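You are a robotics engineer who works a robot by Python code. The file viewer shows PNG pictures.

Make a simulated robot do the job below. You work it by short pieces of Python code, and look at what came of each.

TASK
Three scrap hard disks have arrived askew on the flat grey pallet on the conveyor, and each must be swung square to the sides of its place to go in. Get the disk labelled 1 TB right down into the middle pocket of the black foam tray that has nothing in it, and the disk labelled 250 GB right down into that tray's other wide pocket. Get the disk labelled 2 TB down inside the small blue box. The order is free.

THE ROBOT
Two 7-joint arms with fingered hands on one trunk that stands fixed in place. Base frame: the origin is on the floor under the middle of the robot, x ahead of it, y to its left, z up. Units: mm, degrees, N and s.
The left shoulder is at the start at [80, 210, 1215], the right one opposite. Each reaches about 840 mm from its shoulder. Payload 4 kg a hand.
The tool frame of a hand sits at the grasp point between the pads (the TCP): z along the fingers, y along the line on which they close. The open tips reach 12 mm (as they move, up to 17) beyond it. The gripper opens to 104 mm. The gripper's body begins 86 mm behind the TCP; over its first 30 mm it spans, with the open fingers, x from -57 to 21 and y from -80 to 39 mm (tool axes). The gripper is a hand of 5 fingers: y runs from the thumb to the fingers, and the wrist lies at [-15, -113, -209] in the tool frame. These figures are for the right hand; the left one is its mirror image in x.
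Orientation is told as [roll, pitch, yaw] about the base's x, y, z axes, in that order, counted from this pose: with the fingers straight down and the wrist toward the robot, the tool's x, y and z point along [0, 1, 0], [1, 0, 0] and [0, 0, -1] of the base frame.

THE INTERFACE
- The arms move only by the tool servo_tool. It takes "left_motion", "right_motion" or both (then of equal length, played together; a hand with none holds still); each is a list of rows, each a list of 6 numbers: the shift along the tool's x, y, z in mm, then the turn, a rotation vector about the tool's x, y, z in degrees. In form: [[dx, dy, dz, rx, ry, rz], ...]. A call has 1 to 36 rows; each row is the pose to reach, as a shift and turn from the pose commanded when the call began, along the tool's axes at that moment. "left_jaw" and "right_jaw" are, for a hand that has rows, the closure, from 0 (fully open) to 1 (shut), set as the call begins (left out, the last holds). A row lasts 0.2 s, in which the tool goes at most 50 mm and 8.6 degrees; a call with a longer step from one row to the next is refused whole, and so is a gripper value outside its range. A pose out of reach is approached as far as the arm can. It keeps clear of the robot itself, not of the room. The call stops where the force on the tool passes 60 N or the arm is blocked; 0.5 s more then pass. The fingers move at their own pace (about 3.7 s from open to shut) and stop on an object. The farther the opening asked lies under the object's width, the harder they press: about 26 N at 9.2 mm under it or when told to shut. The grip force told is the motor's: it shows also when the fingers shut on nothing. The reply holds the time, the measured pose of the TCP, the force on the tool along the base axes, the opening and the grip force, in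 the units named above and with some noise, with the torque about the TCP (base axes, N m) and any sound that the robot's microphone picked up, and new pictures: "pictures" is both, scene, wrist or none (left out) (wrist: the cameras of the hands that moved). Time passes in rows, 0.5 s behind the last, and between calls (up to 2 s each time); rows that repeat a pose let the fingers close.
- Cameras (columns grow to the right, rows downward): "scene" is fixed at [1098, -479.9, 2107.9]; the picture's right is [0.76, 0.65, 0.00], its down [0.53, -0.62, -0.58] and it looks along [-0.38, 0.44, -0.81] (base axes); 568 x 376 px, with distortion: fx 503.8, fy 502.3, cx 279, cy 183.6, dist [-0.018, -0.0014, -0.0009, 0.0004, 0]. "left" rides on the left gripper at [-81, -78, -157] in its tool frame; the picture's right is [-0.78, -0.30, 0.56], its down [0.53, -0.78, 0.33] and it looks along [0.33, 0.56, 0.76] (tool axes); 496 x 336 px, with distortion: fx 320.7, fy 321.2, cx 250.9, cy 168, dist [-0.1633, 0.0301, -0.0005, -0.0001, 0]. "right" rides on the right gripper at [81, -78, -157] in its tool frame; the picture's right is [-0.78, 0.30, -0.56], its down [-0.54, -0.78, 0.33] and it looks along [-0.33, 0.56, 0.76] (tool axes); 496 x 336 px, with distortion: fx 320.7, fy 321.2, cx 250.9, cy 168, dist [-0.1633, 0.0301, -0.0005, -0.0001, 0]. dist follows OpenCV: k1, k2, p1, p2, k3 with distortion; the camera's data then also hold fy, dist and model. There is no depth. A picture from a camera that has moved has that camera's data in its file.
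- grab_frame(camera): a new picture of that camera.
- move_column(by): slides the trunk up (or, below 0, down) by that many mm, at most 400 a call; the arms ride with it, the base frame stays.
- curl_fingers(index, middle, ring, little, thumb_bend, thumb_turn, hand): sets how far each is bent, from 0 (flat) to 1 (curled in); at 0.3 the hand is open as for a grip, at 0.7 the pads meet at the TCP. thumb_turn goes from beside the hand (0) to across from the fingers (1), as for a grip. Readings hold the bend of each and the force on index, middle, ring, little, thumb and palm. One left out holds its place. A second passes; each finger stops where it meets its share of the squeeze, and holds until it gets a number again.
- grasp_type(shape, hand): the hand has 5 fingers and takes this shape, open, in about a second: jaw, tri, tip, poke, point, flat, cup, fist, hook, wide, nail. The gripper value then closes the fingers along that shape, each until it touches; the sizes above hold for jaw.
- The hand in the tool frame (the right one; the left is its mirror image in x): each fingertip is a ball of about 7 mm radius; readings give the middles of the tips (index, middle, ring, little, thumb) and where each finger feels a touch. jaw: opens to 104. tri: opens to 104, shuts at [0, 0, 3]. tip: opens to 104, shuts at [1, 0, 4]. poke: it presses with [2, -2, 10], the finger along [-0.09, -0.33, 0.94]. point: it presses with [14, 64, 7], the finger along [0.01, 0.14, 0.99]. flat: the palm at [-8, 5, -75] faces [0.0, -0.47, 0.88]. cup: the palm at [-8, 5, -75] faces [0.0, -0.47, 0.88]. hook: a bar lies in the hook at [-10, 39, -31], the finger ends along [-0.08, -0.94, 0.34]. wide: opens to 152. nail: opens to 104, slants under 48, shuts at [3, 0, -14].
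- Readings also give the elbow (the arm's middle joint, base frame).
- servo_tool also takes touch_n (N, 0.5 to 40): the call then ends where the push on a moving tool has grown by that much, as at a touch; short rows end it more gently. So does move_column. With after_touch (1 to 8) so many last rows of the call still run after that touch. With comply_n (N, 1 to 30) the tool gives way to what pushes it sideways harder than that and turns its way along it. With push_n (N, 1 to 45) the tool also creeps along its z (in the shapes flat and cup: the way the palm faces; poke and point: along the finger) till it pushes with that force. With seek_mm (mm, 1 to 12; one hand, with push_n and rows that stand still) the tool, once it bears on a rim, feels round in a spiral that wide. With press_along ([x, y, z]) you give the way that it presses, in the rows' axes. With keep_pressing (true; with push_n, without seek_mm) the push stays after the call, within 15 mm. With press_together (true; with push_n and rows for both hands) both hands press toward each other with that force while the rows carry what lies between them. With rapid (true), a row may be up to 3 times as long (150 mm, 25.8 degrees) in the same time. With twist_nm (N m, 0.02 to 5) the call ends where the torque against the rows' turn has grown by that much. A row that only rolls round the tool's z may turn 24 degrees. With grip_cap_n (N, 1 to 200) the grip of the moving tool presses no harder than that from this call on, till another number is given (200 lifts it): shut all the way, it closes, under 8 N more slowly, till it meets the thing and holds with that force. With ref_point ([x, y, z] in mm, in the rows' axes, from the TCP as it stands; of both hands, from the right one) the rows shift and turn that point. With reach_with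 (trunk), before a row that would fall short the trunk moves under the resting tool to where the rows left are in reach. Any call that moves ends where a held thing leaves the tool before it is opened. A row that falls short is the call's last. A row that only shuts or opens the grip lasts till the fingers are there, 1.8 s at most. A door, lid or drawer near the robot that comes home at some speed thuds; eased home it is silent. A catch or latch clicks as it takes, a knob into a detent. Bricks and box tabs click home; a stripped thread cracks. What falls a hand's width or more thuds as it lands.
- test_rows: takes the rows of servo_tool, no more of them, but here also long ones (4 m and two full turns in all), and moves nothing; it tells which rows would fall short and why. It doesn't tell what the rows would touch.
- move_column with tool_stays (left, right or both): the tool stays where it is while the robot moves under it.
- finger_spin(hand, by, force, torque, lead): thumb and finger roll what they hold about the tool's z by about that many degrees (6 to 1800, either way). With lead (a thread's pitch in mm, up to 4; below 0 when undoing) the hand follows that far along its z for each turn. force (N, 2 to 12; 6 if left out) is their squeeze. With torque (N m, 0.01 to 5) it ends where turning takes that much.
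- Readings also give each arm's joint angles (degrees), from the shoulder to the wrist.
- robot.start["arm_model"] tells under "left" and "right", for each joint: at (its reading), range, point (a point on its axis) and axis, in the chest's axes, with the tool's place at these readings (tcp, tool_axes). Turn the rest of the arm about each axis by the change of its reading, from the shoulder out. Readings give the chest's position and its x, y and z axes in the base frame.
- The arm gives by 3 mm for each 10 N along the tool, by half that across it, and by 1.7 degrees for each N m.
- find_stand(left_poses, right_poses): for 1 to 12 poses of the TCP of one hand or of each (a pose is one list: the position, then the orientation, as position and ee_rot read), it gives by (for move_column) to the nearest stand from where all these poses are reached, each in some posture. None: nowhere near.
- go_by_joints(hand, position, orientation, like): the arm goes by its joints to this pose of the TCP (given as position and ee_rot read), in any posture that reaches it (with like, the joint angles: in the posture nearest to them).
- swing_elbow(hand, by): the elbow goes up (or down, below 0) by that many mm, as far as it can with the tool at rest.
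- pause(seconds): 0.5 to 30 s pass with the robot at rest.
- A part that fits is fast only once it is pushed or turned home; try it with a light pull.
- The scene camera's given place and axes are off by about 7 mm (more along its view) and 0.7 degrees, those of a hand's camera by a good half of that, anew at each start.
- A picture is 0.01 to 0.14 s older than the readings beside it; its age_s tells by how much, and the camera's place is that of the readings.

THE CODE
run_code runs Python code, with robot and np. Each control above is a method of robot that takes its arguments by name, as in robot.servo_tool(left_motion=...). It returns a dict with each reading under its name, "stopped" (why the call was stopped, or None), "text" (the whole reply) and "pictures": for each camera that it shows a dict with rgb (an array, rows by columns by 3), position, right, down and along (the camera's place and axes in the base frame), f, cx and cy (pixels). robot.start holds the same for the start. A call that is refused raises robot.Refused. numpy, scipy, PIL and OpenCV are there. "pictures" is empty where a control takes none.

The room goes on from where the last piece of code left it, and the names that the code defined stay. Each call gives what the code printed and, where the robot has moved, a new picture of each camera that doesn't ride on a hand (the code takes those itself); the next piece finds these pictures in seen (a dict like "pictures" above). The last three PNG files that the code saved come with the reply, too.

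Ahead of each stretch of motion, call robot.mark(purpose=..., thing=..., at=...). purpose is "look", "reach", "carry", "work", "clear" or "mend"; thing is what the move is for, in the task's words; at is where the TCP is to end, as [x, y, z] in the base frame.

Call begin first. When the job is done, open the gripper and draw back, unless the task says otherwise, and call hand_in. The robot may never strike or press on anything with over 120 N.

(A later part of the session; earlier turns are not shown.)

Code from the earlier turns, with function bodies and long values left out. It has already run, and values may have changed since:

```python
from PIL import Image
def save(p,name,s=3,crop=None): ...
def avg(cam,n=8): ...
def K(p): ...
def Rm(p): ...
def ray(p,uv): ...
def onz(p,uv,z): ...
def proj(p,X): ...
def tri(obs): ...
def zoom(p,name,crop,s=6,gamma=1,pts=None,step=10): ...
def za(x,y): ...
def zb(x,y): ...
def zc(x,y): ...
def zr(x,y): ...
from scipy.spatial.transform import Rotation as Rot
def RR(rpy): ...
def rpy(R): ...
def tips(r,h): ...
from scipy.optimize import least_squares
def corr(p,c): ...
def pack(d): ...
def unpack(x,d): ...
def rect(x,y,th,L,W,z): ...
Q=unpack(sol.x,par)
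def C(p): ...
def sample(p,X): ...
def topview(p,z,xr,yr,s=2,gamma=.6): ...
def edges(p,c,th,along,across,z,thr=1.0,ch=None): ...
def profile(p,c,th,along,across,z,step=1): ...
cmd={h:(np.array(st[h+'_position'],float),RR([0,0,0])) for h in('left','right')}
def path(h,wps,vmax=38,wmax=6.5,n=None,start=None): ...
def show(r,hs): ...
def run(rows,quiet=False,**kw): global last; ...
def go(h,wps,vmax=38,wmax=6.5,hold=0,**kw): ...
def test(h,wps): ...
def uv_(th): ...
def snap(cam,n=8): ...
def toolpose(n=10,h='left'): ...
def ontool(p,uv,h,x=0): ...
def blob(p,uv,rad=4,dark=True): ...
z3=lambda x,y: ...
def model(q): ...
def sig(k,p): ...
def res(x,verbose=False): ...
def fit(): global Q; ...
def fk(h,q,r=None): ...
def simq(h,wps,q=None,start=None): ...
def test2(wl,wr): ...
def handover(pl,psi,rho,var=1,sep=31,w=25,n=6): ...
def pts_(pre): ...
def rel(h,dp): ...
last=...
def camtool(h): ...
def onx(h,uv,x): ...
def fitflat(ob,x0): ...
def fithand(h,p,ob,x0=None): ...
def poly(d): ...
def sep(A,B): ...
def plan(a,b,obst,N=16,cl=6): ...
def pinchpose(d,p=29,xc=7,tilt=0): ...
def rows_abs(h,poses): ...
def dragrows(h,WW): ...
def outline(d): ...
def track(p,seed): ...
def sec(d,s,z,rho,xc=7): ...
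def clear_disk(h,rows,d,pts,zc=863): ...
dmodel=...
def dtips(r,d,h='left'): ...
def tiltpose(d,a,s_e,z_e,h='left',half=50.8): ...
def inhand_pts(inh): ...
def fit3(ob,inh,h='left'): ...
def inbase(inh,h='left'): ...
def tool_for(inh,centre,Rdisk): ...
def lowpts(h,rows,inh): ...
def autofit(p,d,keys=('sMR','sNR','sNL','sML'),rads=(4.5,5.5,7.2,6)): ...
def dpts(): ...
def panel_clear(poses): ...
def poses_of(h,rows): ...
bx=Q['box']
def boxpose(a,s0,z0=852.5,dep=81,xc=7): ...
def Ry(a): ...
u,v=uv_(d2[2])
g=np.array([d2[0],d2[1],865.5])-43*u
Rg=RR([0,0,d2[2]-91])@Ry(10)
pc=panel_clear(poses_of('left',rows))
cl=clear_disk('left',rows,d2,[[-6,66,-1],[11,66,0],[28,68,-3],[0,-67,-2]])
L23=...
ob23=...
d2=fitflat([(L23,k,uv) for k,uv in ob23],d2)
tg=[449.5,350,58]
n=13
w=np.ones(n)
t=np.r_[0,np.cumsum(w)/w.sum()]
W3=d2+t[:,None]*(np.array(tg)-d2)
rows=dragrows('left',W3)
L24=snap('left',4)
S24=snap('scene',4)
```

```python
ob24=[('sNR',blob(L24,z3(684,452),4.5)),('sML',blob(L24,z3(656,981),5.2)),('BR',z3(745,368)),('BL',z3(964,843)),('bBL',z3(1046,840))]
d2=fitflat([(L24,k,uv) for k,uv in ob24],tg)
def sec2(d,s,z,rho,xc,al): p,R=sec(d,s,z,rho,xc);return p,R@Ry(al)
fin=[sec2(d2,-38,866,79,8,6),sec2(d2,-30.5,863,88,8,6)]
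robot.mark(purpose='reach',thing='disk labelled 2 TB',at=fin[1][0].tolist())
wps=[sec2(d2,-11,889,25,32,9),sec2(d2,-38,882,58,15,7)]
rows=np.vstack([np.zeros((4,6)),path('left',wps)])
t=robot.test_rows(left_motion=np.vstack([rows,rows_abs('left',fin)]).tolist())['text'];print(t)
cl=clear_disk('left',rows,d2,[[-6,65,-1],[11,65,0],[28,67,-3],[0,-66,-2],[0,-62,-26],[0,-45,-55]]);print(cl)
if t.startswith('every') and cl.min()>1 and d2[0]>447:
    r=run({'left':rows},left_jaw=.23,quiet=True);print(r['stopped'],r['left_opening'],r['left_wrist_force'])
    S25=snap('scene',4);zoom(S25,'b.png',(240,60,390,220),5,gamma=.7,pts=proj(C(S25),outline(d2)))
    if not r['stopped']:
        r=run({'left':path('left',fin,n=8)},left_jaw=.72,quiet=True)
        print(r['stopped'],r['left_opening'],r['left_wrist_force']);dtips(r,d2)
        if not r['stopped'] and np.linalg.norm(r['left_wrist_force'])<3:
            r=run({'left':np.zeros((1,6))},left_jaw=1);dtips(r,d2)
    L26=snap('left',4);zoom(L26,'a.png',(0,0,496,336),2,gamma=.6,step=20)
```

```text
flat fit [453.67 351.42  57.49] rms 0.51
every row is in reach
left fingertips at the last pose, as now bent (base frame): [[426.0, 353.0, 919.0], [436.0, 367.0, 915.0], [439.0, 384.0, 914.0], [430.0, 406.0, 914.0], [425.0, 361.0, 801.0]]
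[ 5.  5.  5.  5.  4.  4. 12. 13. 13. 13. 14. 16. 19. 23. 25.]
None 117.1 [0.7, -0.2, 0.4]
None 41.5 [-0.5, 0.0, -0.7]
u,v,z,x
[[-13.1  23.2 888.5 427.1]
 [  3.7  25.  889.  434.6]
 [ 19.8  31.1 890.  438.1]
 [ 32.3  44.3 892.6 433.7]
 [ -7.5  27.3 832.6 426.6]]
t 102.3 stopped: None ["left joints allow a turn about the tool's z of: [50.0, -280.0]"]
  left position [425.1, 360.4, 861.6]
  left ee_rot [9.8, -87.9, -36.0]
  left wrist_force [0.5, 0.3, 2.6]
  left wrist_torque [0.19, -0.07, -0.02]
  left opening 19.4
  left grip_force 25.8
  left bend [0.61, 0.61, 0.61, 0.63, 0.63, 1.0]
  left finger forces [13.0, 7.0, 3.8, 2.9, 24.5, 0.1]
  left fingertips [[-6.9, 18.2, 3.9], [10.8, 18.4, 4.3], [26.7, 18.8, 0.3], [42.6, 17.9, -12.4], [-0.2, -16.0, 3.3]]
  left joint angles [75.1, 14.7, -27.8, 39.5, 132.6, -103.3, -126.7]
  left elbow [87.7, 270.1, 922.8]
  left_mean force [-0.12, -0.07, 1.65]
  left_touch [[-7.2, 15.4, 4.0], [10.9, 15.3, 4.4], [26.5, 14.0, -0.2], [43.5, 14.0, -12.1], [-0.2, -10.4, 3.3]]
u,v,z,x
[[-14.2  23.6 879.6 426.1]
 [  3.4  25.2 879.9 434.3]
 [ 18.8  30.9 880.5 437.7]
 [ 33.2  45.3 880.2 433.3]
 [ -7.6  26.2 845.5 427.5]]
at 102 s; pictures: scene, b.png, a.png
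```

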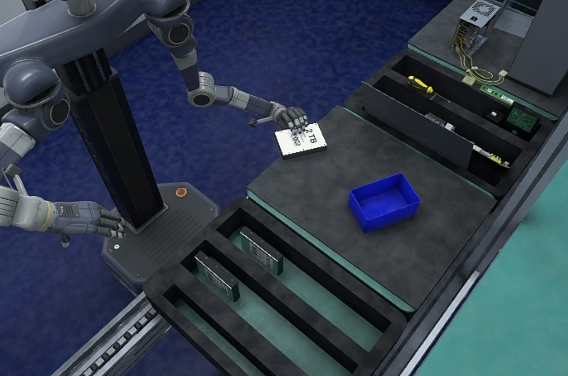

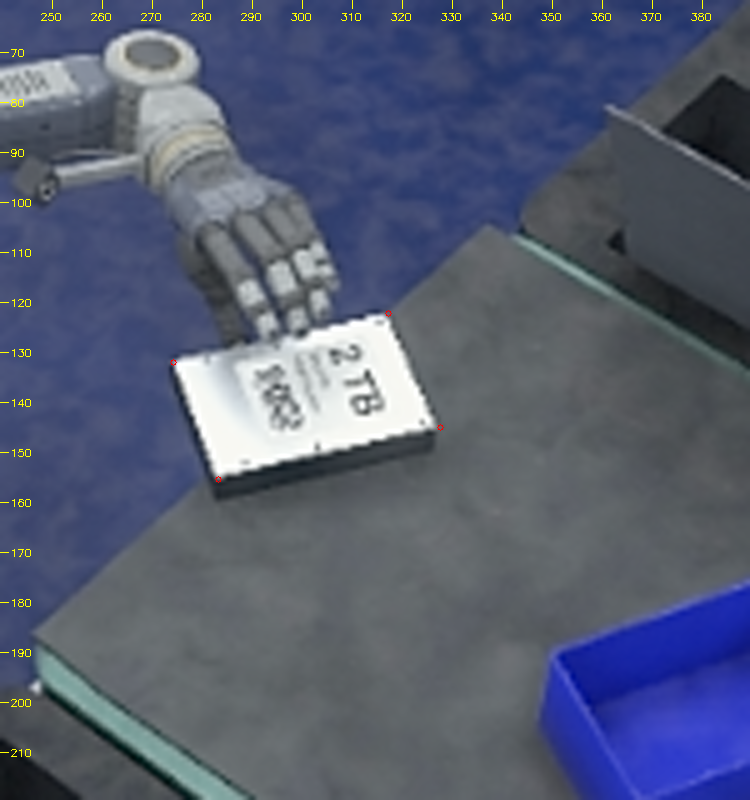

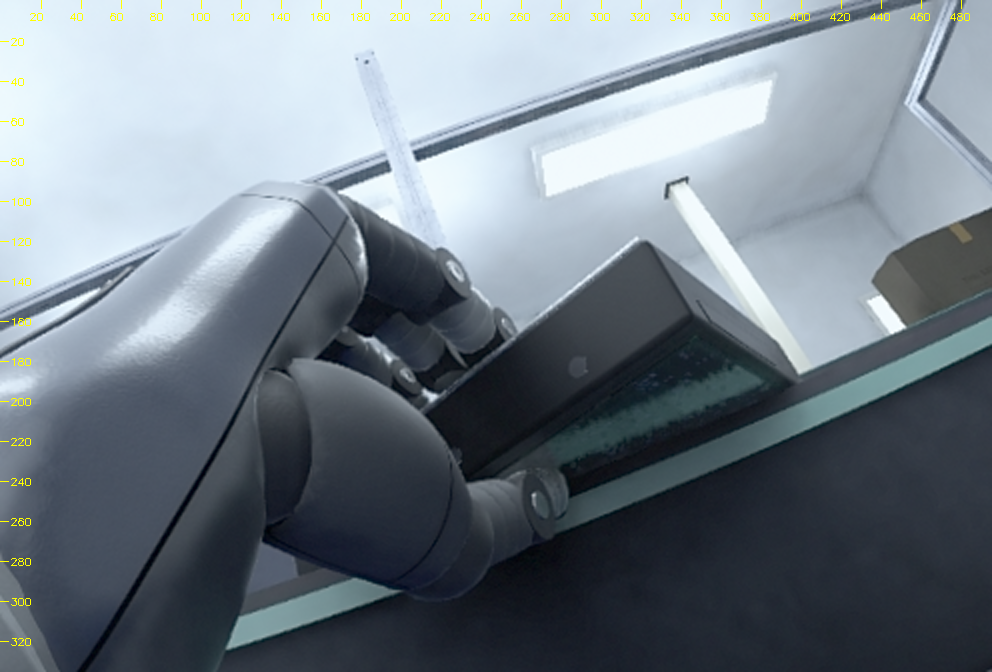

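```python
Pm,Rmm=toolpose();Rd=Rot.from_euler('z',d2[2],degrees=True).as_matrix()
inh=(Rmm.T@(np.array([d2[0]-1,d2[1],876])-Pm),Rmm.T@Rd)
# it settles in the pinch as the other two did
Rs=Rot.from_rotvec([2.5,0,-3],degrees=True).as_matrix();cc=inh[0]+inh[1]@[0,0,-13];inh=(Rs@cc+[0,-.5,1.5]-Rs@inh[1]@[0,0,-13],Rs@inh[1])
def boxdisk(a,s0,z0,du=0,b=None):
    b=bx if b is None else b
    u,v=uv_(b[2]);Rk=Rot.from_rotvec(u*a,degrees=True).as_matrix()@Rot.from_euler('z',b[2],degrees=True).as_matrix()
    return np.array([b[0],b[1],z0])-s0*v+du*u+Rk@[0,50.8,13],Rk
pa,Ra=tool_for(inh,*boxdisk(60,22,940));pf,Rf=tool_for(inh,*boxdisk(60,25,850))
wps=[tiltpose(d2,15,50.8,850.5),tiltpose(d2,32,56,858),tiltpose(d2,55,150,920),(pa+[-80,12,6],Ra),(pa,Ra)]
rows=path('left',wps);lowpts('left',rows,inh);print(panel_clear(poses_of('left',rows)))
t=robot.test_rows(left_motion=np.vstack([rows,rows_abs('left',[(pf,Rf)])]).tolist())['text'];print(t)
if t.startswith('every'):
    robot.mark(purpose='carry',thing='disk labelled 2 TB',at=pf.tolist())
    r=run({'left':rows})
    L27=snap('left',6);S27=snap('scene',6);R27=snap('right',4)
    bp=[model(Q)['bx'+i] for i in '1234']
    zoom(L27,'a.png',(0,0,496,336),3,gamma=.6,step=20,pts=list(inhand_pts(inh))+list(proj(C(L27),bp)))
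    zoom(S27,'b.png',(330,140,440,240),9,gamma=.7,pts=proj(C(S27),inbase(inh)+bp))
```

```text
[370. 262. 845.] [535. 440. 885.]
[371. 262. 845.] [536. 440. 893.]
[374. 261. 845.] [538. 439. 904.]
[377. 259. 847.] [540. 437. 915.]
[383. 256. 849.] [543. 434. 926.]
[391. 253. 854.] [547. 429. 939.]
[406. 243. 866.] [558. 417. 957.]
[428. 226. 882.] [575. 398. 978.]
[453. 211. 898.] [595. 379. 998.]
[483. 199. 914.] [ 620.  365. 1016.]
[518. 201. 925.] [ 653.  366. 1027.]
[554. 211. 934.] [ 687.  376. 1035.]
[589. 224. 940.] [ 721.  387. 1041.]
[625. 234. 945.] [ 755.  396. 1045.]
[662. 238. 947.] [ 792.  400. 1046.]
[699. 234. 945.] [ 828.  396. 1045.]
[726. 229. 943.] [ 855.  391. 1042.]
[738. 226. 941.] [ 868.  388. 1040.]
[181, 178, 174, 171, 169, 168, 164, 166, 166, 168, 154, 139, 122, 109, 103, 105, 108, 109]
every row is in reach
left fingertips at the last pose, as now bent (base frame): [[802.0, 290.0, 928.0], [810.0, 306.0, 931.0], [815.0, 320.0, 936.0], [816.0, 337.0, 948.0], [779.0, 311.0, 912.0]]
t 107.1 stopped: None ["left joints allow a turn about the tool's z of: [20.0, -120.0]"]
  left position [785.6, 307.7, 1011.4]
  left ee_rot [7.8, -30.1, -30.8]
  left wrist_force [0.6, 0.3, -5.8]
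  left wrist_torque [0.03, 0.08, -0.01]
  left opening 17.0
  left grip_force 26.2
  left bend [0.61, 0.62, 0.63, 0.66, 0.63, 1.0]
  left finger forces [13.0, 5.1, 2.4, 2.2, 25.3, 0.0]
  left fingertips [[-7.5, 17.9, 4.0], [11.5, 18.2, 3.5], [28.5, 17.1, 0.0], [42.1, 14.9, -11.9], [-0.7, -17.0, 3.3]]
  left joint angles [29.9, 66.9, -33.5, 36.1, 78.5, -45.5, -59.9]
  left elbow [309.5, 354.4, 1083.3]
  left_touch [[-7.6, 15.1, 3.5], [11.0, 12.7, 3.7], [27.2, 11.9, 0.1], [42.2, 11.1, -12.9], [-1.4, -12.1, 3.3]]
at 107 s; pictures: scene, a.png, b.png
```

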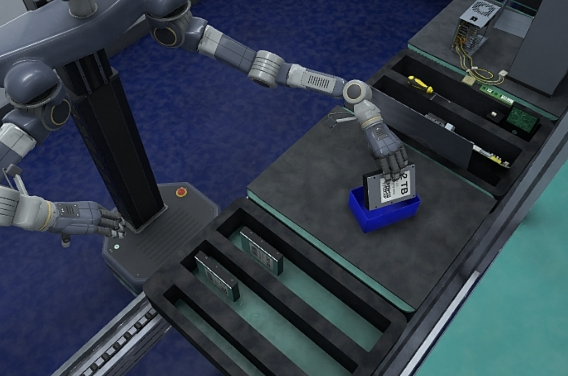

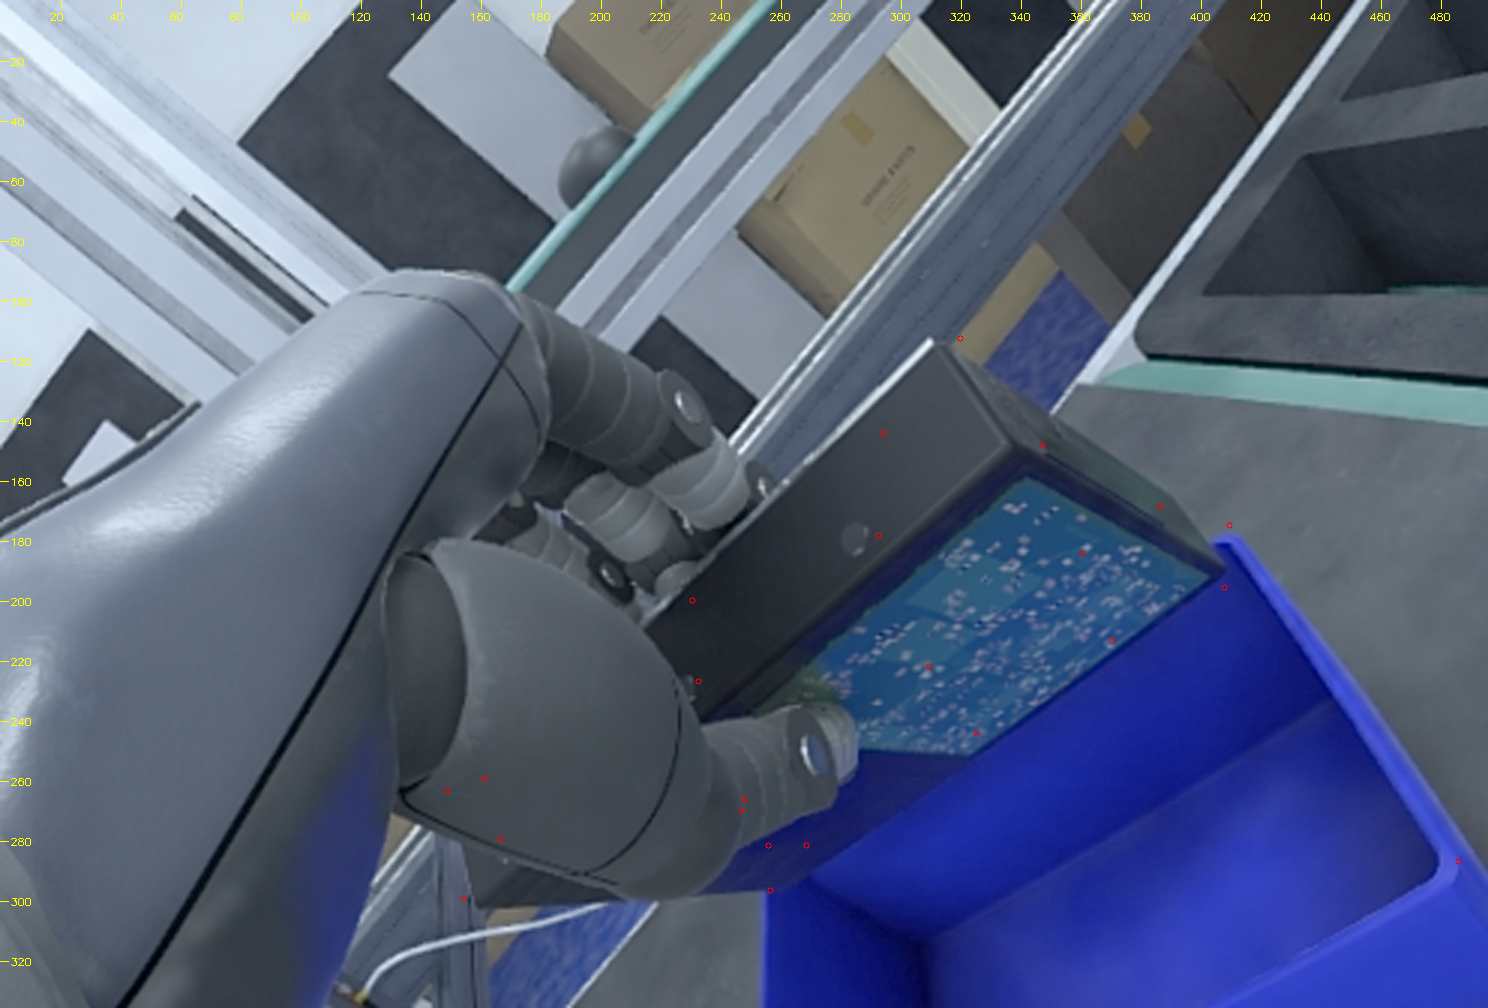

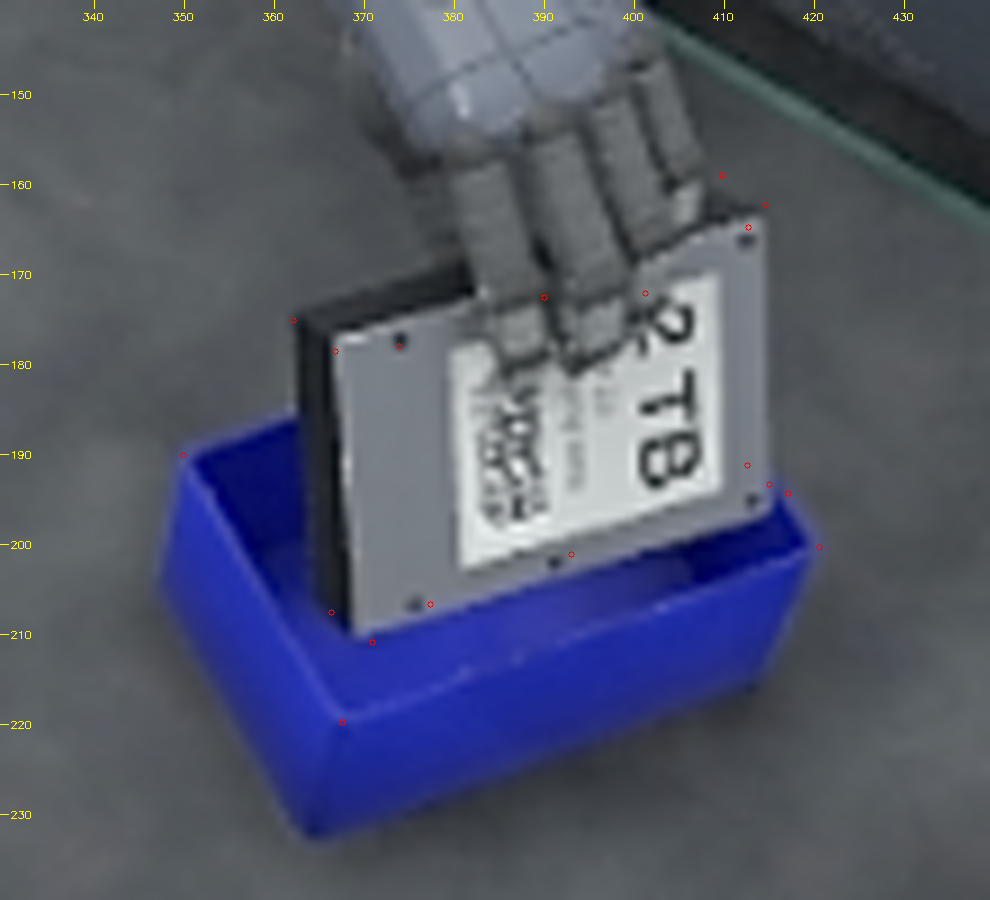

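```python
z9=lambda x,y:np.array([330+x/9-.5,140+y/9-.5])
ob=[(None,'tNL',z3(856,540)),(None,'bBR',z3(1226,574)),(None,'bTL',z3(477,908)),(None,'BL',z3(930,340)),(None,'bTR',z3(787,890))]
ob+=[(S27,k,z9(*xy)) for k,xy in[('sNL',(400,340)),('sNR',(415,604)),('sMR',(554,562)),('sFR',(752,501)),('sFL',(746,240))]]
inh=fit3(ob,inh)
u,v=uv_(bx[2]);X=np.array(inbase(inh))[6:]-[bx[0],bx[1],0];print(np.c_[X@u,-X@v,X[:,2]].round(1))
print('cam',C(L27)['position'].round())
for z in(925.6,):
    for al in[(-70,-45),(-45,-25)]: print('near wall',al,edges(L27,bx[:2],bx[2],al,(44,62),z,.6,1))
    print('far wall',edges(L27,bx[:2],bx[2],(-80,-76),(-62,-44),z,1.5,1))
    for al in[(-45,-10),(10,45)]: print('end -u',al,edges(L27,bx[:2],bx[2]-90,al,(-92,-74),z,2,1),edges(L27,bx[:2],bx[2]-90,al,(-92,-74),z,8,2))
    print('end +u',edges(L27,bx[:2],bx[2]-90,(25,45),(74,92),z,2,1),edges(L27,bx[:2],bx[2]-90,(25,45),(74,92),z,8,2))
Image.fromarray(topview(L27,925.6,(680,920),(190,430),4)).save('a.png')
```

```text
change [ 0.2 -0.2  0.5  0.  -3.2 -0.9] res [-0.1  0.2  0.6 -0.2 -0.2  0.1  0.4 -0.3  0.7 -0.1  0.9 -0.3  1.1 -0.4  1.3 -0.5  1.1 -0.5  1.  -0.4]
centre in tool [ 4.3  0.3 30.6]
axes in base
 [[ 0.467 -0.417  0.78 ]
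 [ 0.882  0.281 -0.378]
 [-0.062  0.864  0.499]]
[[  76.1   -4.3 1030.8]
 [  70.    45.3  944.8]
 [ -74.5   42.8  953.8]
 [ -68.3   -6.8 1039.7]
 [  76.6  -26.  1019.1]
 [  70.3   24.4  931.8]
 [ -75.8   21.8  940.9]
 [ -69.5  -28.5 1028.2]]
cam [ 621.  295. 1095.]
near wall (-70, -45) [(54.0, 9.4), (55.4, 3.8), (56.8, -6.9), (61.2, -1.9)]
near wall (-45, -25) [(52.0, -2.9), (54.4, -1.8), (56.8, -5.3), (59.4, -2.8)]
far wall [(-58.4, 1.7), (-50.8, -12.1)]
end -u (-45, -10) [(-86.8, 11.1), (-85.4, -14.1), (-83.6, 4.1), (-81.6, -20.3)] [(-86.6, 57.4), (-84.8, 19.8), (-81.6, -61.0)]
end -u (10, 45) [(-84.4, -11.9), (-81.4, -22.0), (-79.6, 2.7)] [(-85.2, 44.4), (-81.4, -54.1)]
end +u [(84.6, 8.6)] [(83.4, 9.6), (87.2, -12.7)]
at 107 s; pictures: a.png
```

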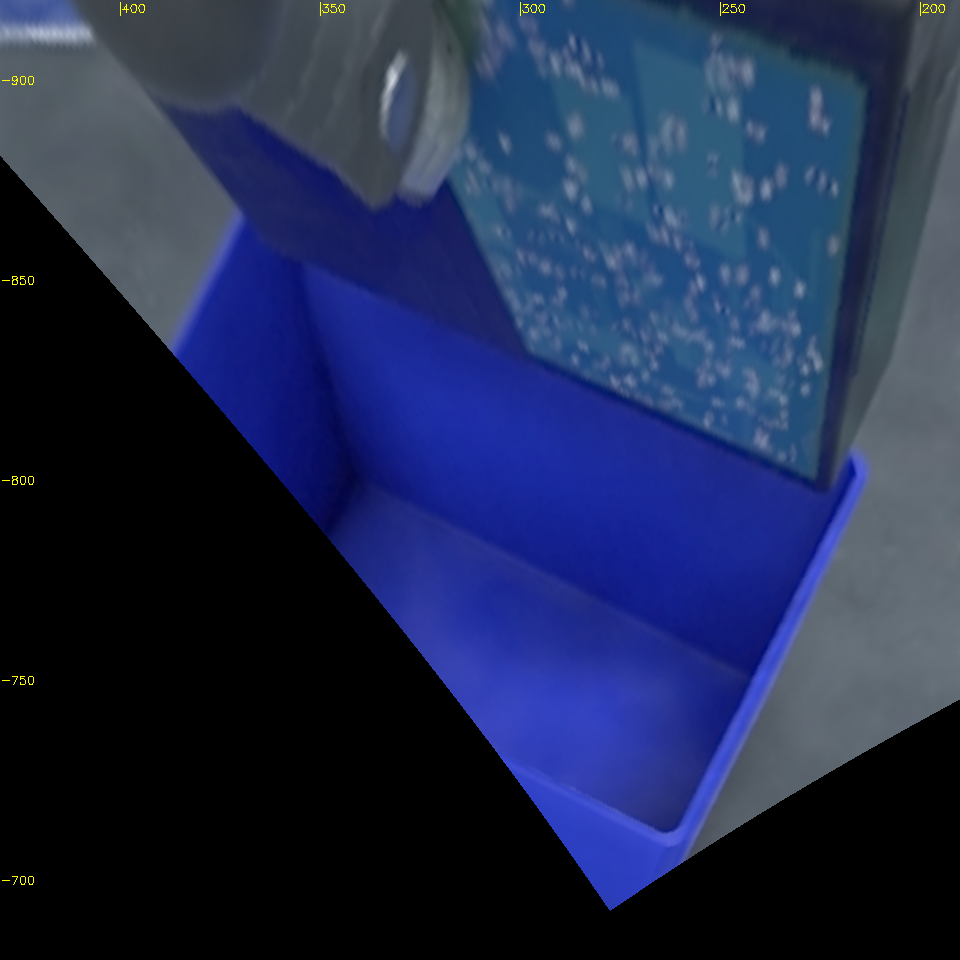

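```python
p1,Rf=tool_for(inh,*boxdisk(60,21,930,1));p2,_=tool_for(inh,*boxdisk(60,23,900,1));p3,_=tool_for(inh,*boxdisk(60,24.5,860,1))
off=cmd['left'][0]-np.array(last['left_position']);print('offset',off.round(1))
rows=path('left',[(p1+off,Rf),(p2+off,Rf),(p3+off,Rf)],vmax=16,wmax=2)
t=robot.test_rows(left_motion=rows.tolist())['text'];print(t)
if t.startswith('every'):
    r=run({'left':rows},quiet=True);print(r['stopped'],r['left_position'],p3.round(1),r['left_wrist_force'])
    if not r['stopped'] and r['left_wrist_force'][2]<-2.5:
        r=go('left',[rel('left',[0,0,-14])],vmax=3.5,touch_n=3.5)
    L28=snap('left',6);S28=snap('scene',6)
    zoom(L28,'a.png',(0,0,496,336),3,gamma=.6,step=20,pts=list(inhand_pts(inh))+list(proj(C(L28),bp)))
    zoom(S28,'b.png',(330,140,440,240),9,gamma=.7,pts=proj(C(S28),inbase(inh)+bp))
    X=np.array(inbase(inh))[6:]-[bx[0],bx[1],0];print(np.c_[X@u,-X@v,X[:,2]].round(1));dtips(r,bx)
```

```text
offset [-0.3 -0.6  4.2]
every row is in reach
left fingertips at the last pose, as now bent (base frame): [[800.0, 289.0, 942.0], [808.0, 305.0, 945.0], [812.0, 321.0, 951.0], [811.0, 335.0, 962.0], [776.0, 310.0, 926.0]]
None [788.8, 305.1, 936.6] [787.2 305.3 935.6] [0.1, 1.0, -5.5]
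t 111.2 stopped: stopped in row 6 (left hand): the force on the tool changed by as much as was asked; the commanded pose now lies on the row's line, as far along as the tool got ["left joints allow a turn about the tool's z of: [10.0, -10.0]", "stopped in row 6 (left hand): the force on the tool changed by as much as was asked; the commanded pose now lies on the row's line, as far along as the tool got"]
  left position [788.8, 303.8, 928.6]
  left ee_rot [11.8, -29.8, -32.1]
  left wrist_force [-0.8, 0.1, -2.9]
  left wrist_torque [0.01, 0.02, 0.0]
  left opening 17.4
  left grip_force 26.5
  left bend [0.61, 0.62, 0.63, 0.65, 0.63, 1.0]
  left finger forces [13.0, 6.3, 3.2, 1.3, 25.4, 0.0]
  left fingertips [[-6.1, 18.1, 4.2], [11.5, 18.2, 3.5], [28.5, 17.1, 0.0], [42.9, 16.4, -13.1], [0.4, -15.9, 3.0]]
  left joint angles [26.1, 60.7, -28.7, 29.1, 82.5, -38.3, -76.7]
  left elbow [304.0, 331.0, 1053.8]
  left_touch [[-5.6, 13.3, 4.1], [11.6, 13.0, 3.8], [27.5, 12.7, 0.1], [42.5, 10.7, -13.3], [-0.6, -11.7, 3.2]]
[[ 72.8  -0.7 953. ]
 [ 72.5  48.9 866.8]
 [-72.3  48.2 867. ]
 [-72.   -1.4 953.1]
 [ 73.7 -22.4 941.4]
 [ 73.4  28.  853.8]
 [-73.   27.2 854. ]
 [-72.7 -23.1 941.5]]
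u,v,z,x
[[-15.5 -14.7 932.9 801.6]
 [  1.7 -14.2 936.7 809. ]
 [ 17.9 -11.3 942.2 813.7]
 [ 30.1  -3.9 955.5 812.7]
 [ -6.6  15.4 918.2 778.8]]
at 111 s; pictures: scene, a.png, b.png
```

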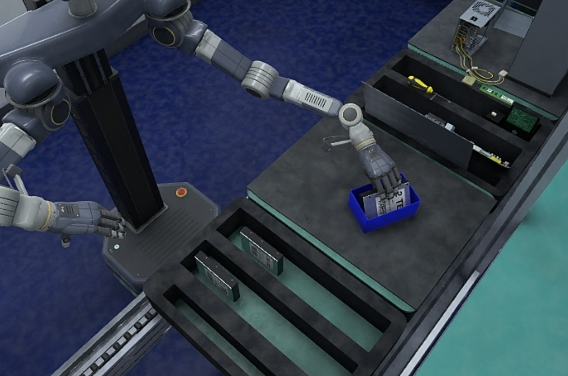

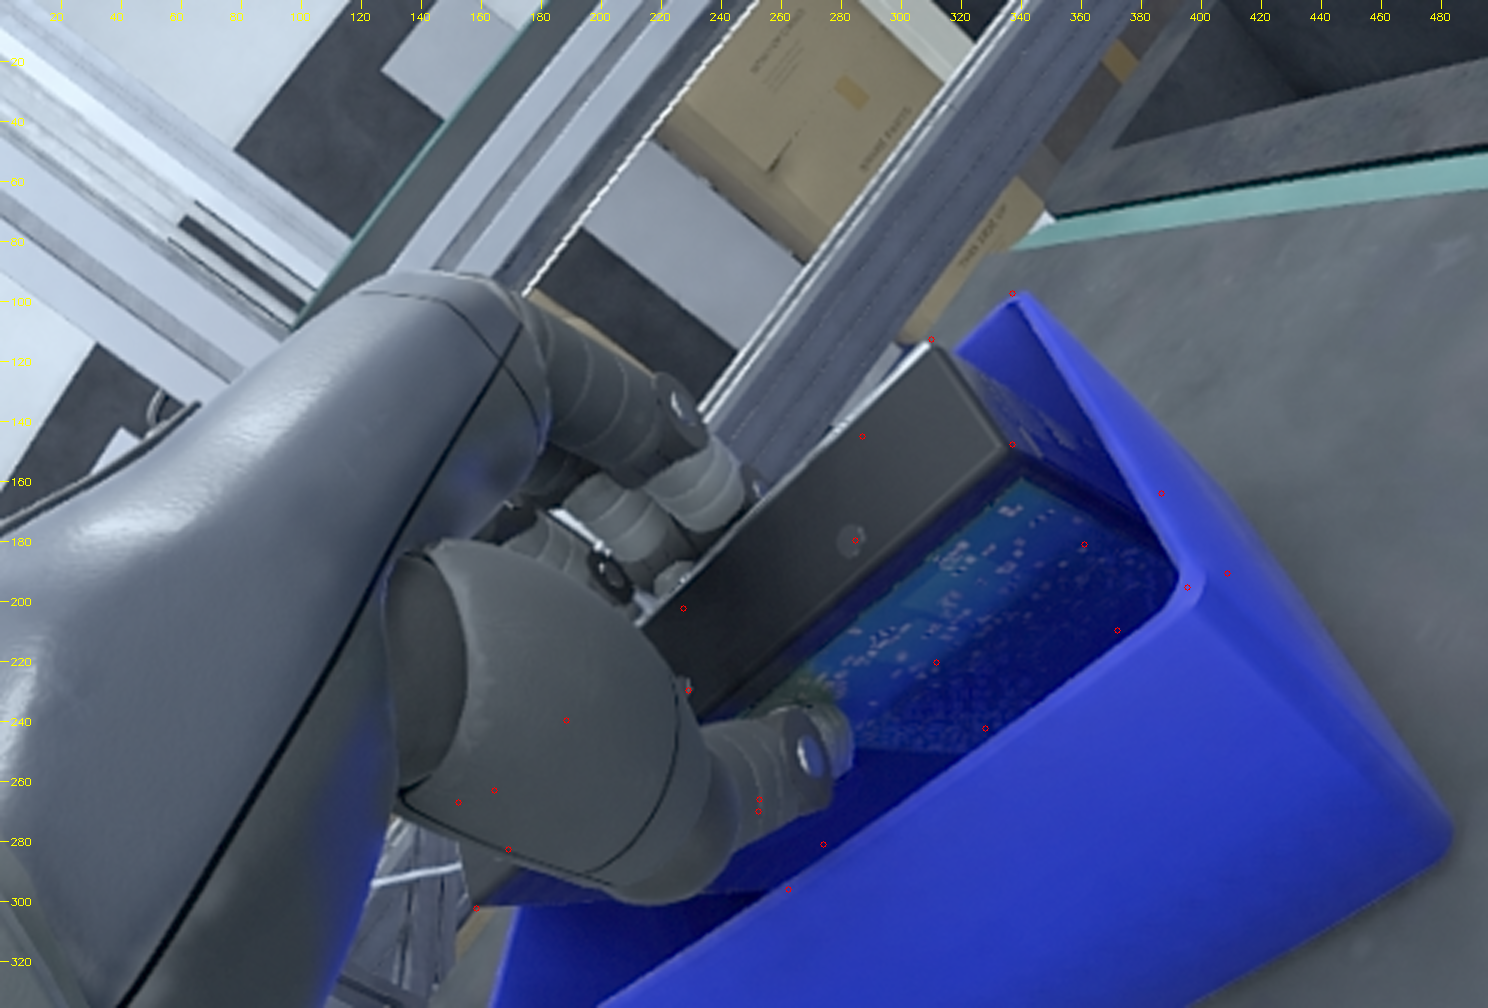

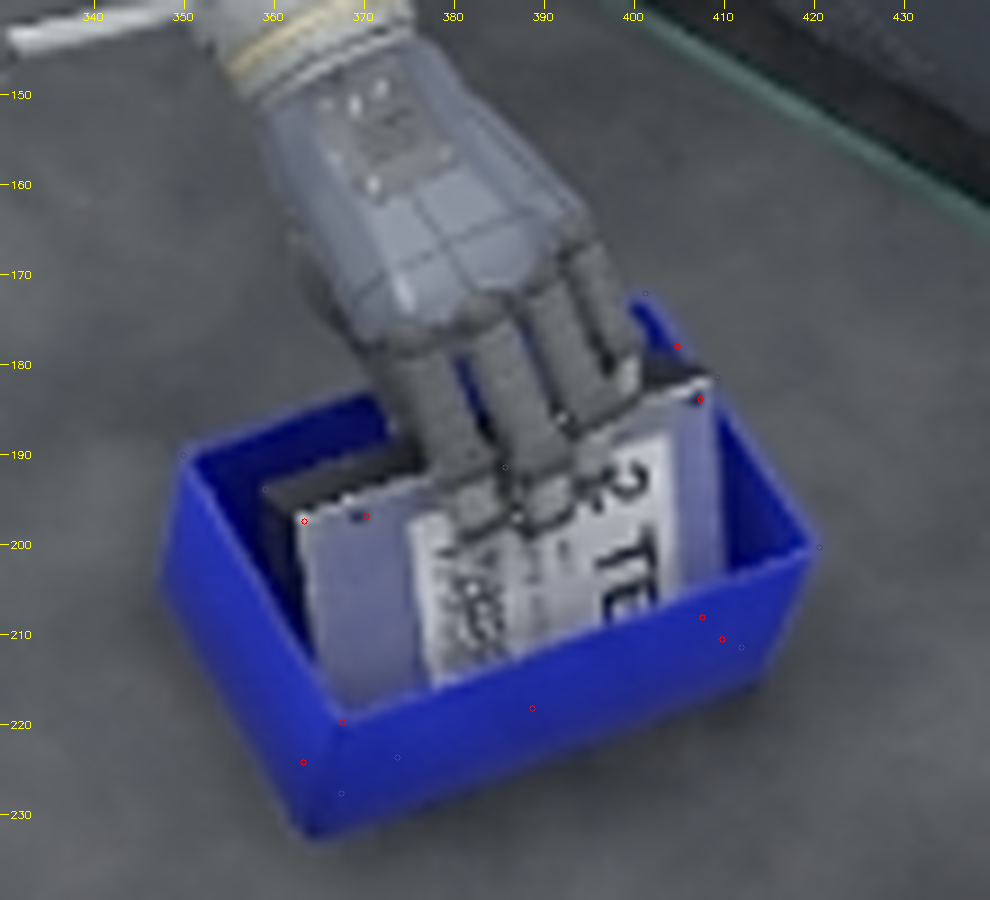

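```python
p0,R0c=cmd['left'];dirw=(v*np.cos(np.radians(46))+[0,0,np.sin(np.radians(46))])
robot.mark(purpose='clear',thing='disk labelled 2 TB',at=(p0+dirw*54).tolist())
rows=rows_abs('left',[(p0+[0,0,-1]+dirw*s,R0c) for s in(0,0,0,0,3,9,15,21,27,33,39,46,54)])
r=run({'left':rows},left_jaw=.80)
L29=snap('left',6);S29=snap('scene',6)
zoom(L29,'a.png',(0,0,496,336),3,gamma=.6,step=20,pts=list(proj(C(L29),bp)))
zoom(S29,'b.png',(330,140,440,240),9,gamma=.7,pts=proj(C(S29),bp));dtips(r,bx)
```

```text
t 114.8 stopped: None ["left joints allow a turn about the tool's z of: [40.0, -140.0]"]
  left position [753.2, 320.3, 966.1]
  left ee_rot [11.8, -29.9, -31.9]
  left wrist_force [0.3, -0.1, 0.3]
  left wrist_torque [0.0, -0.02, 0.0]
  left opening 30.2
  left grip_force 0.1
  left bend [0.58, 0.58, 0.58, 0.59, 0.58, 1.0]
  left finger forces [0.0, 0.0, 0.0, 0.0, 0.0, 0.1]
  left fingertips [[-5.3, 21.7, 3.3], [10.5, 21.5, 3.6], [27.8, 22.8, 0.4], [42.3, 23.9, -12.2], [-0.5, -22.8, 2.9]]
  left joint angles [34.4, 56.6, -32.5, 45.9, 74.3, -43.7, -63.0]
  left elbow [271.0, 354.1, 1037.2]
u,v,z,x
[[-16.5  21.8 973.2 768.6]
 [ -0.9  22.1 975.6 775.4]
 [ 15.5  22.9 982.1 782.2]
 [ 27.7  28.5 995.9 782.6]
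 [ -8.5  60.5 952.2 737.7]]
at 115 s; pictures: scene, a.png, b.png
```

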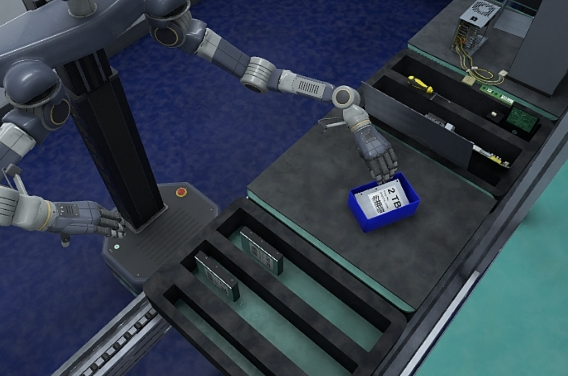

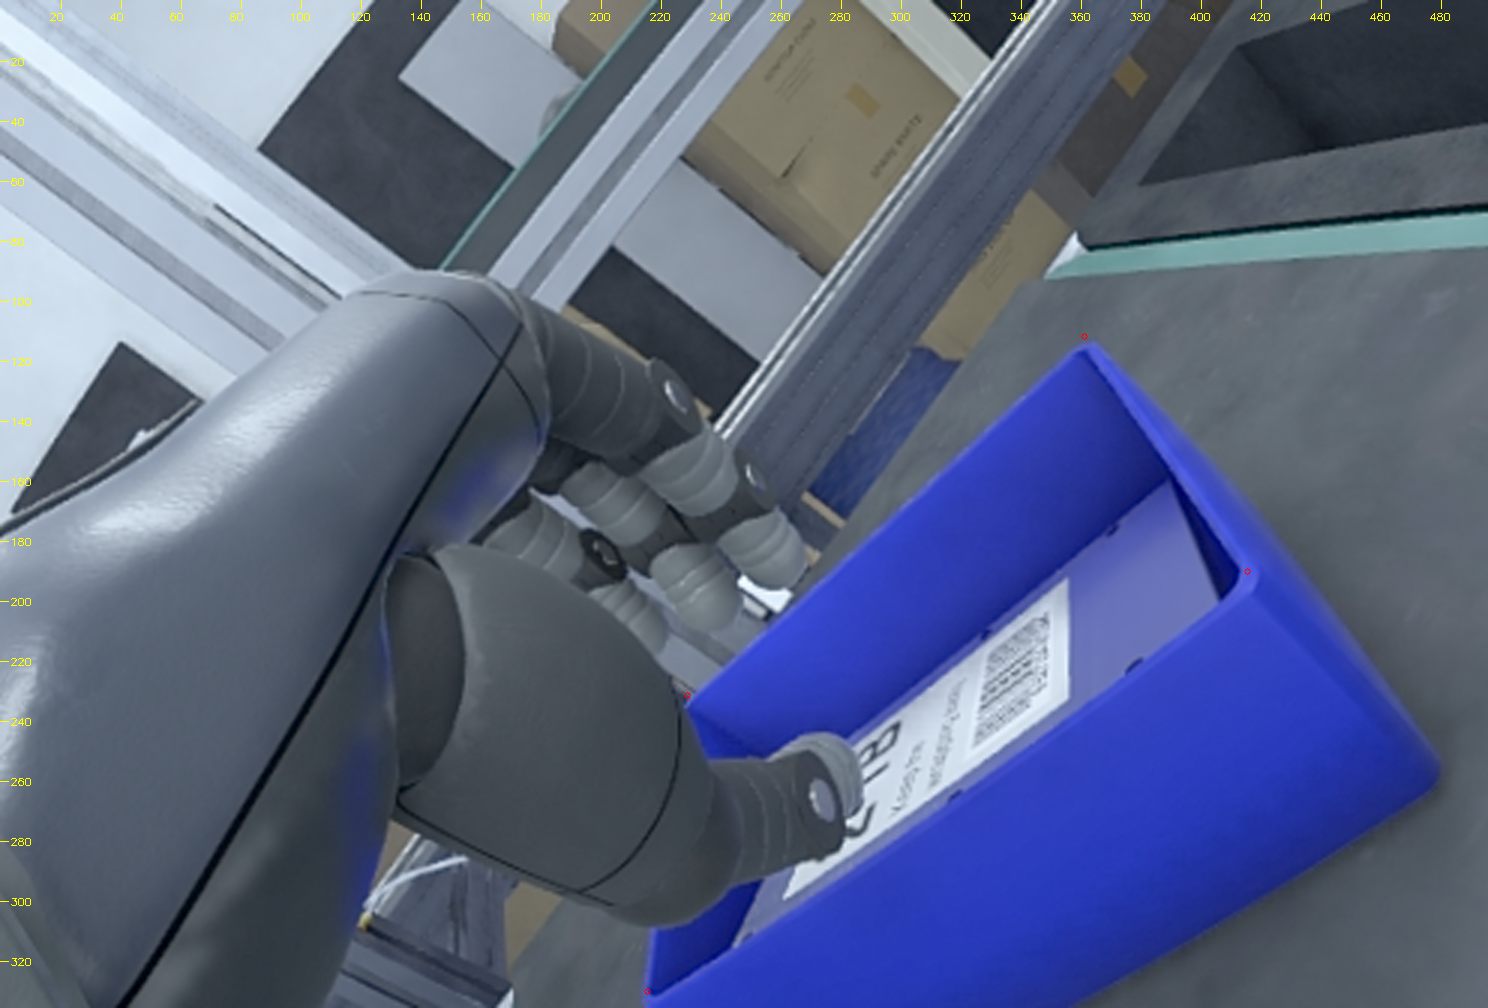

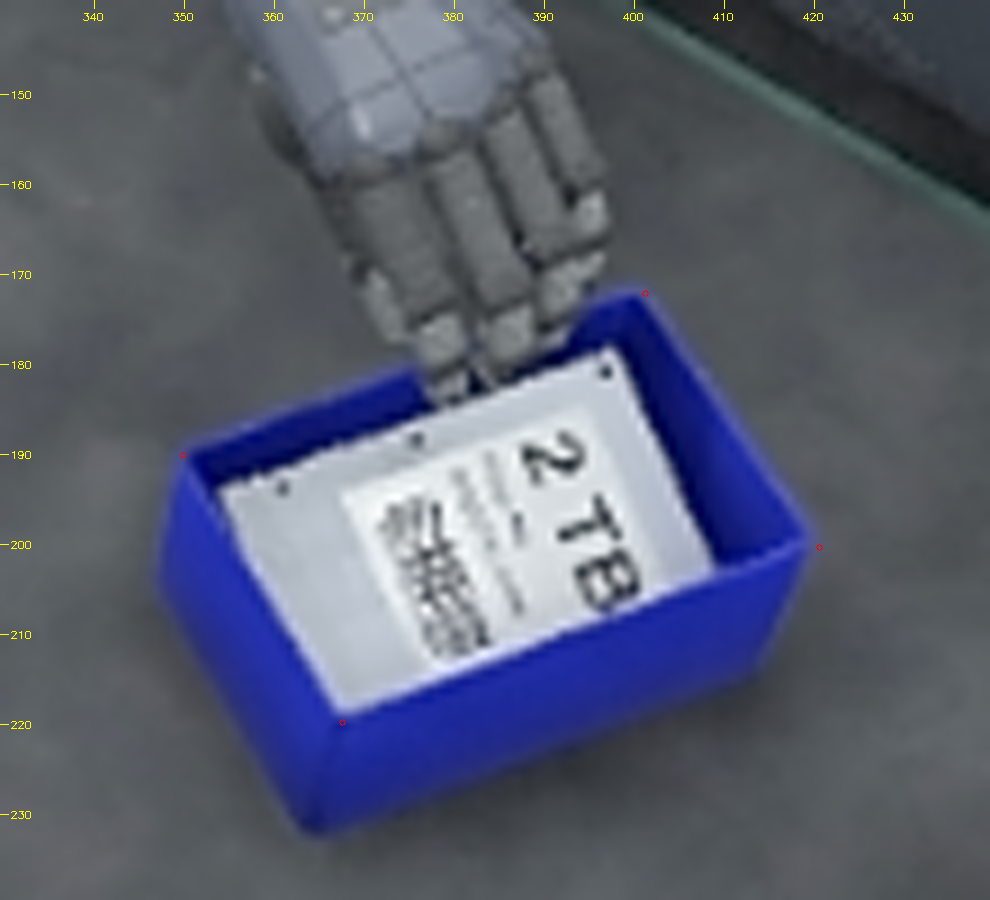

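```python
def fitbase(ob,c0,R0_):
    D=dpts()
    def pose(x): return c0+x[:3],Rot.from_rotvec(x[3:],degrees=True).as_matrix()@R0_
    def f(x):
        t,Rr=pose(x);return np.concatenate([proj(C(p),t+Rr@(D[k]+[0,0,13]))[0]-uv for p,k,uv in ob])
    s=least_squares(f,np.zeros(6));t,Rr=pose(s.x);print('res',s.fun.round(1));print('centre',t.round(1),'rpy',Rot.from_matrix(Rr).as_euler('xyz',degrees=True).round(1));return t,Rr
ob=[(L29,k,z3(*xy)) for k,xy in[('sNR',(1113,527)),('sMR',(985,634)),('sNL',(1136,667)),('sML',(955,796)),('BR',(1167,480))]]
ob+=[(S29,k,z9(*xy)) for k,xy in[('sNL',(283,488)),('sML',(417,440)),('sFL',(606,372))]]
cD,RD=fitbase(ob,*boxdisk(22,40,853))
X=np.array([cD+RD@(w+[0,0,13]) for k,w in dpts().items() if k[0] not in 'st'])-[bx[0],bx[1],0];print(np.c_[X@u,-X@v,X[:,2]].round(1))
for al in[(-70,-45),(-40,-10),(0,30)]: print(al,'near',edges(L29,bx[:2],bx[2],al,(46,64),925.6,2,1),'far',edges(L29,bx[:2],bx[2],al,(-62,-40),925.6,1.,1))
```

```text
res [-0.2  1.1  0.1 -0.5 -0.1 -0.   0.2 -0.   0.1 -0.6  0.1 -0.   0.1 -0.2  0.  -0.2]
centre [792.7 310.4 883. ] rpy [20.2 -0.4 63.5]
[[ 70.8 -45.4 912.8]
 [ 71.8  48.  878.5]
 [-73.   49.1 877.6]
 [-74.  -44.2 911.9]
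 [ 71.7 -54.6 890. ]
 [ 72.7  40.2 855.2]
 [-73.7  41.4 854.2]
 [-74.7 -53.4 889.1]]
(-70, -45) near [(50.0, -2.0), (56.0, -14.5), (58.6, -6.2)] far [(-55.4, -1.2), (-50.0, -7.7)]
(-40, -10) near [(47.8, 22.1), (49.6, -7.4), (52.4, -81.5), (56.2, -21.8), (58.8, -5.0)] far [(-55.6, -1.1), (-49.6, -7.4)]
(0, 30) near [(49.4, 37.9), (52.8, -68.5), (56.6, -23.0), (59.2, -5.3)] far [(-59.4, 1.0), (-52.2, 1.9), (-48.6, -6.1)]
at 115 s; pictures: none, as the robot has not moved
```

```python
Rp=RR([0,-27,bx[2]-90])@Ry(3)
ft=np.array(last['left_fingertips']);mid=ft[:2].mean(0)
pp=np.array([bx[0],bx[1],923])+39*v-3*u-Rp@mid
off=cmd['left'][0]-np.array(last['left_position']);print('off',off.round(1))
q=pp+ft@Rp.T-[bx[0],bx[1],0];print(np.c_[q@u,-q@v,q[:,2]].round(1))
rows=path('left',[(pp+off+[0,0,32],Rp),(pp+off,Rp)],vmax=18,wmax=4)
t=robot.test_rows(left_motion=np.vstack([rows,rows_abs('left',[(pp+off-[0,0,32],Rp)])]).tolist())['text'];print(t)
if t.startswith('every'):
    robot.mark(purpose='work',thing='disk labelled 2 TB',at=(pp-[0,0,30]).tolist())
    r=run({'left':rows},quiet=True);print(r['stopped'],r['left_wrist_force']);dtips(r,bx)
    if not r['stopped'] and np.linalg.norm(r['left_wrist_force'])<3:
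        r=go('left',[rel('left',[0,0,-31])],vmax=3.5,touch_n=30);dtips(r,bx)
    L30=snap('left',6);S30=snap('scene',6)
    zoom(L30,'a.png',(0,0,496,336),2,gamma=.6,step=20,pts=list(proj(C(L30),bp)))
    zoom(S30,'b.png',(330,140,440,240),9,gamma=.7,pts=proj(C(S30),bp+[cD+RD@(w+[0,0,13]) for k,w in dpts().items() if k in('sNL','sML','sFL')]))
```

```text
off [2.2 0.5 0.3]
[[-10.9 -38.8 922.8]
 [  4.9 -39.2 923.2]
 [ 22.  -39.9 927.4]
 [ 35.8 -45.  939.8]
 [ -6.1 -78.7 903.2]]
every row is in reach
left fingertips at the last pose, as now bent (base frame): [[757.0, 317.0, 890.0], [765.0, 333.0, 891.0], [771.0, 348.0, 896.0], [772.0, 363.0, 908.0], [724.0, 341.0, 871.0]]
None [1.0, 0.3, -0.1]
u,v,z,x
[[-10.8  38.5 923.7 756.3]
 [  5.   39.  924.1 763. ]
 [ 22.1  39.7 928.3 770.1]
 [ 35.9  44.8 940.6 771.8]
 [ -6.1  78.4 904.  722.8]]
t 119.3 stopped: None ["left joints allow a turn about the tool's z of: [20.0, -20.0]"]
  left position [743.6, 333.2, 906.1]
  left ee_rot [3.5, -29.4, -26.8]
  left wrist_force [0.3, -1.1, 22.8]
  left wrist_torque [-0.25, -0.52, -0.01]
  left opening 31.9
  left grip_force 0.0
  left bend [0.57, 0.56, 0.58, 0.59, 0.58, 1.0]
  left finger forces [8.3, 14.0, 0.1, 0.0, 0.1, 0.0]
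  left fingertips [[-5.5, 24.1, 3.4], [12.0, 25.3, 5.7], [27.8, 22.8, 0.4], [42.3, 23.9, -12.2], [-0.5, -22.8, 2.9]]
  left joint angles [32.2, 55.3, -26.9, 34.2, 81.1, -44.6, -72.6]
  left elbow [271.9, 346.8, 1030.3]
  left_touch [[-7.2, 21.3, 8.2], [6.9, 24.1, 11.7], None, None, None]
u,v,z,x
[[ -8.2  33.9 914.7 761.6]
 [  9.4  32.3 914.2 771. ]
 [ 24.8  37.6 918.4 773.3]
 [ 38.5  43.2 930.7 774.4]
 [ -3.4  75.2 892.4 727. ]]
at 119 s; pictures: scene, a.png, b.png
```

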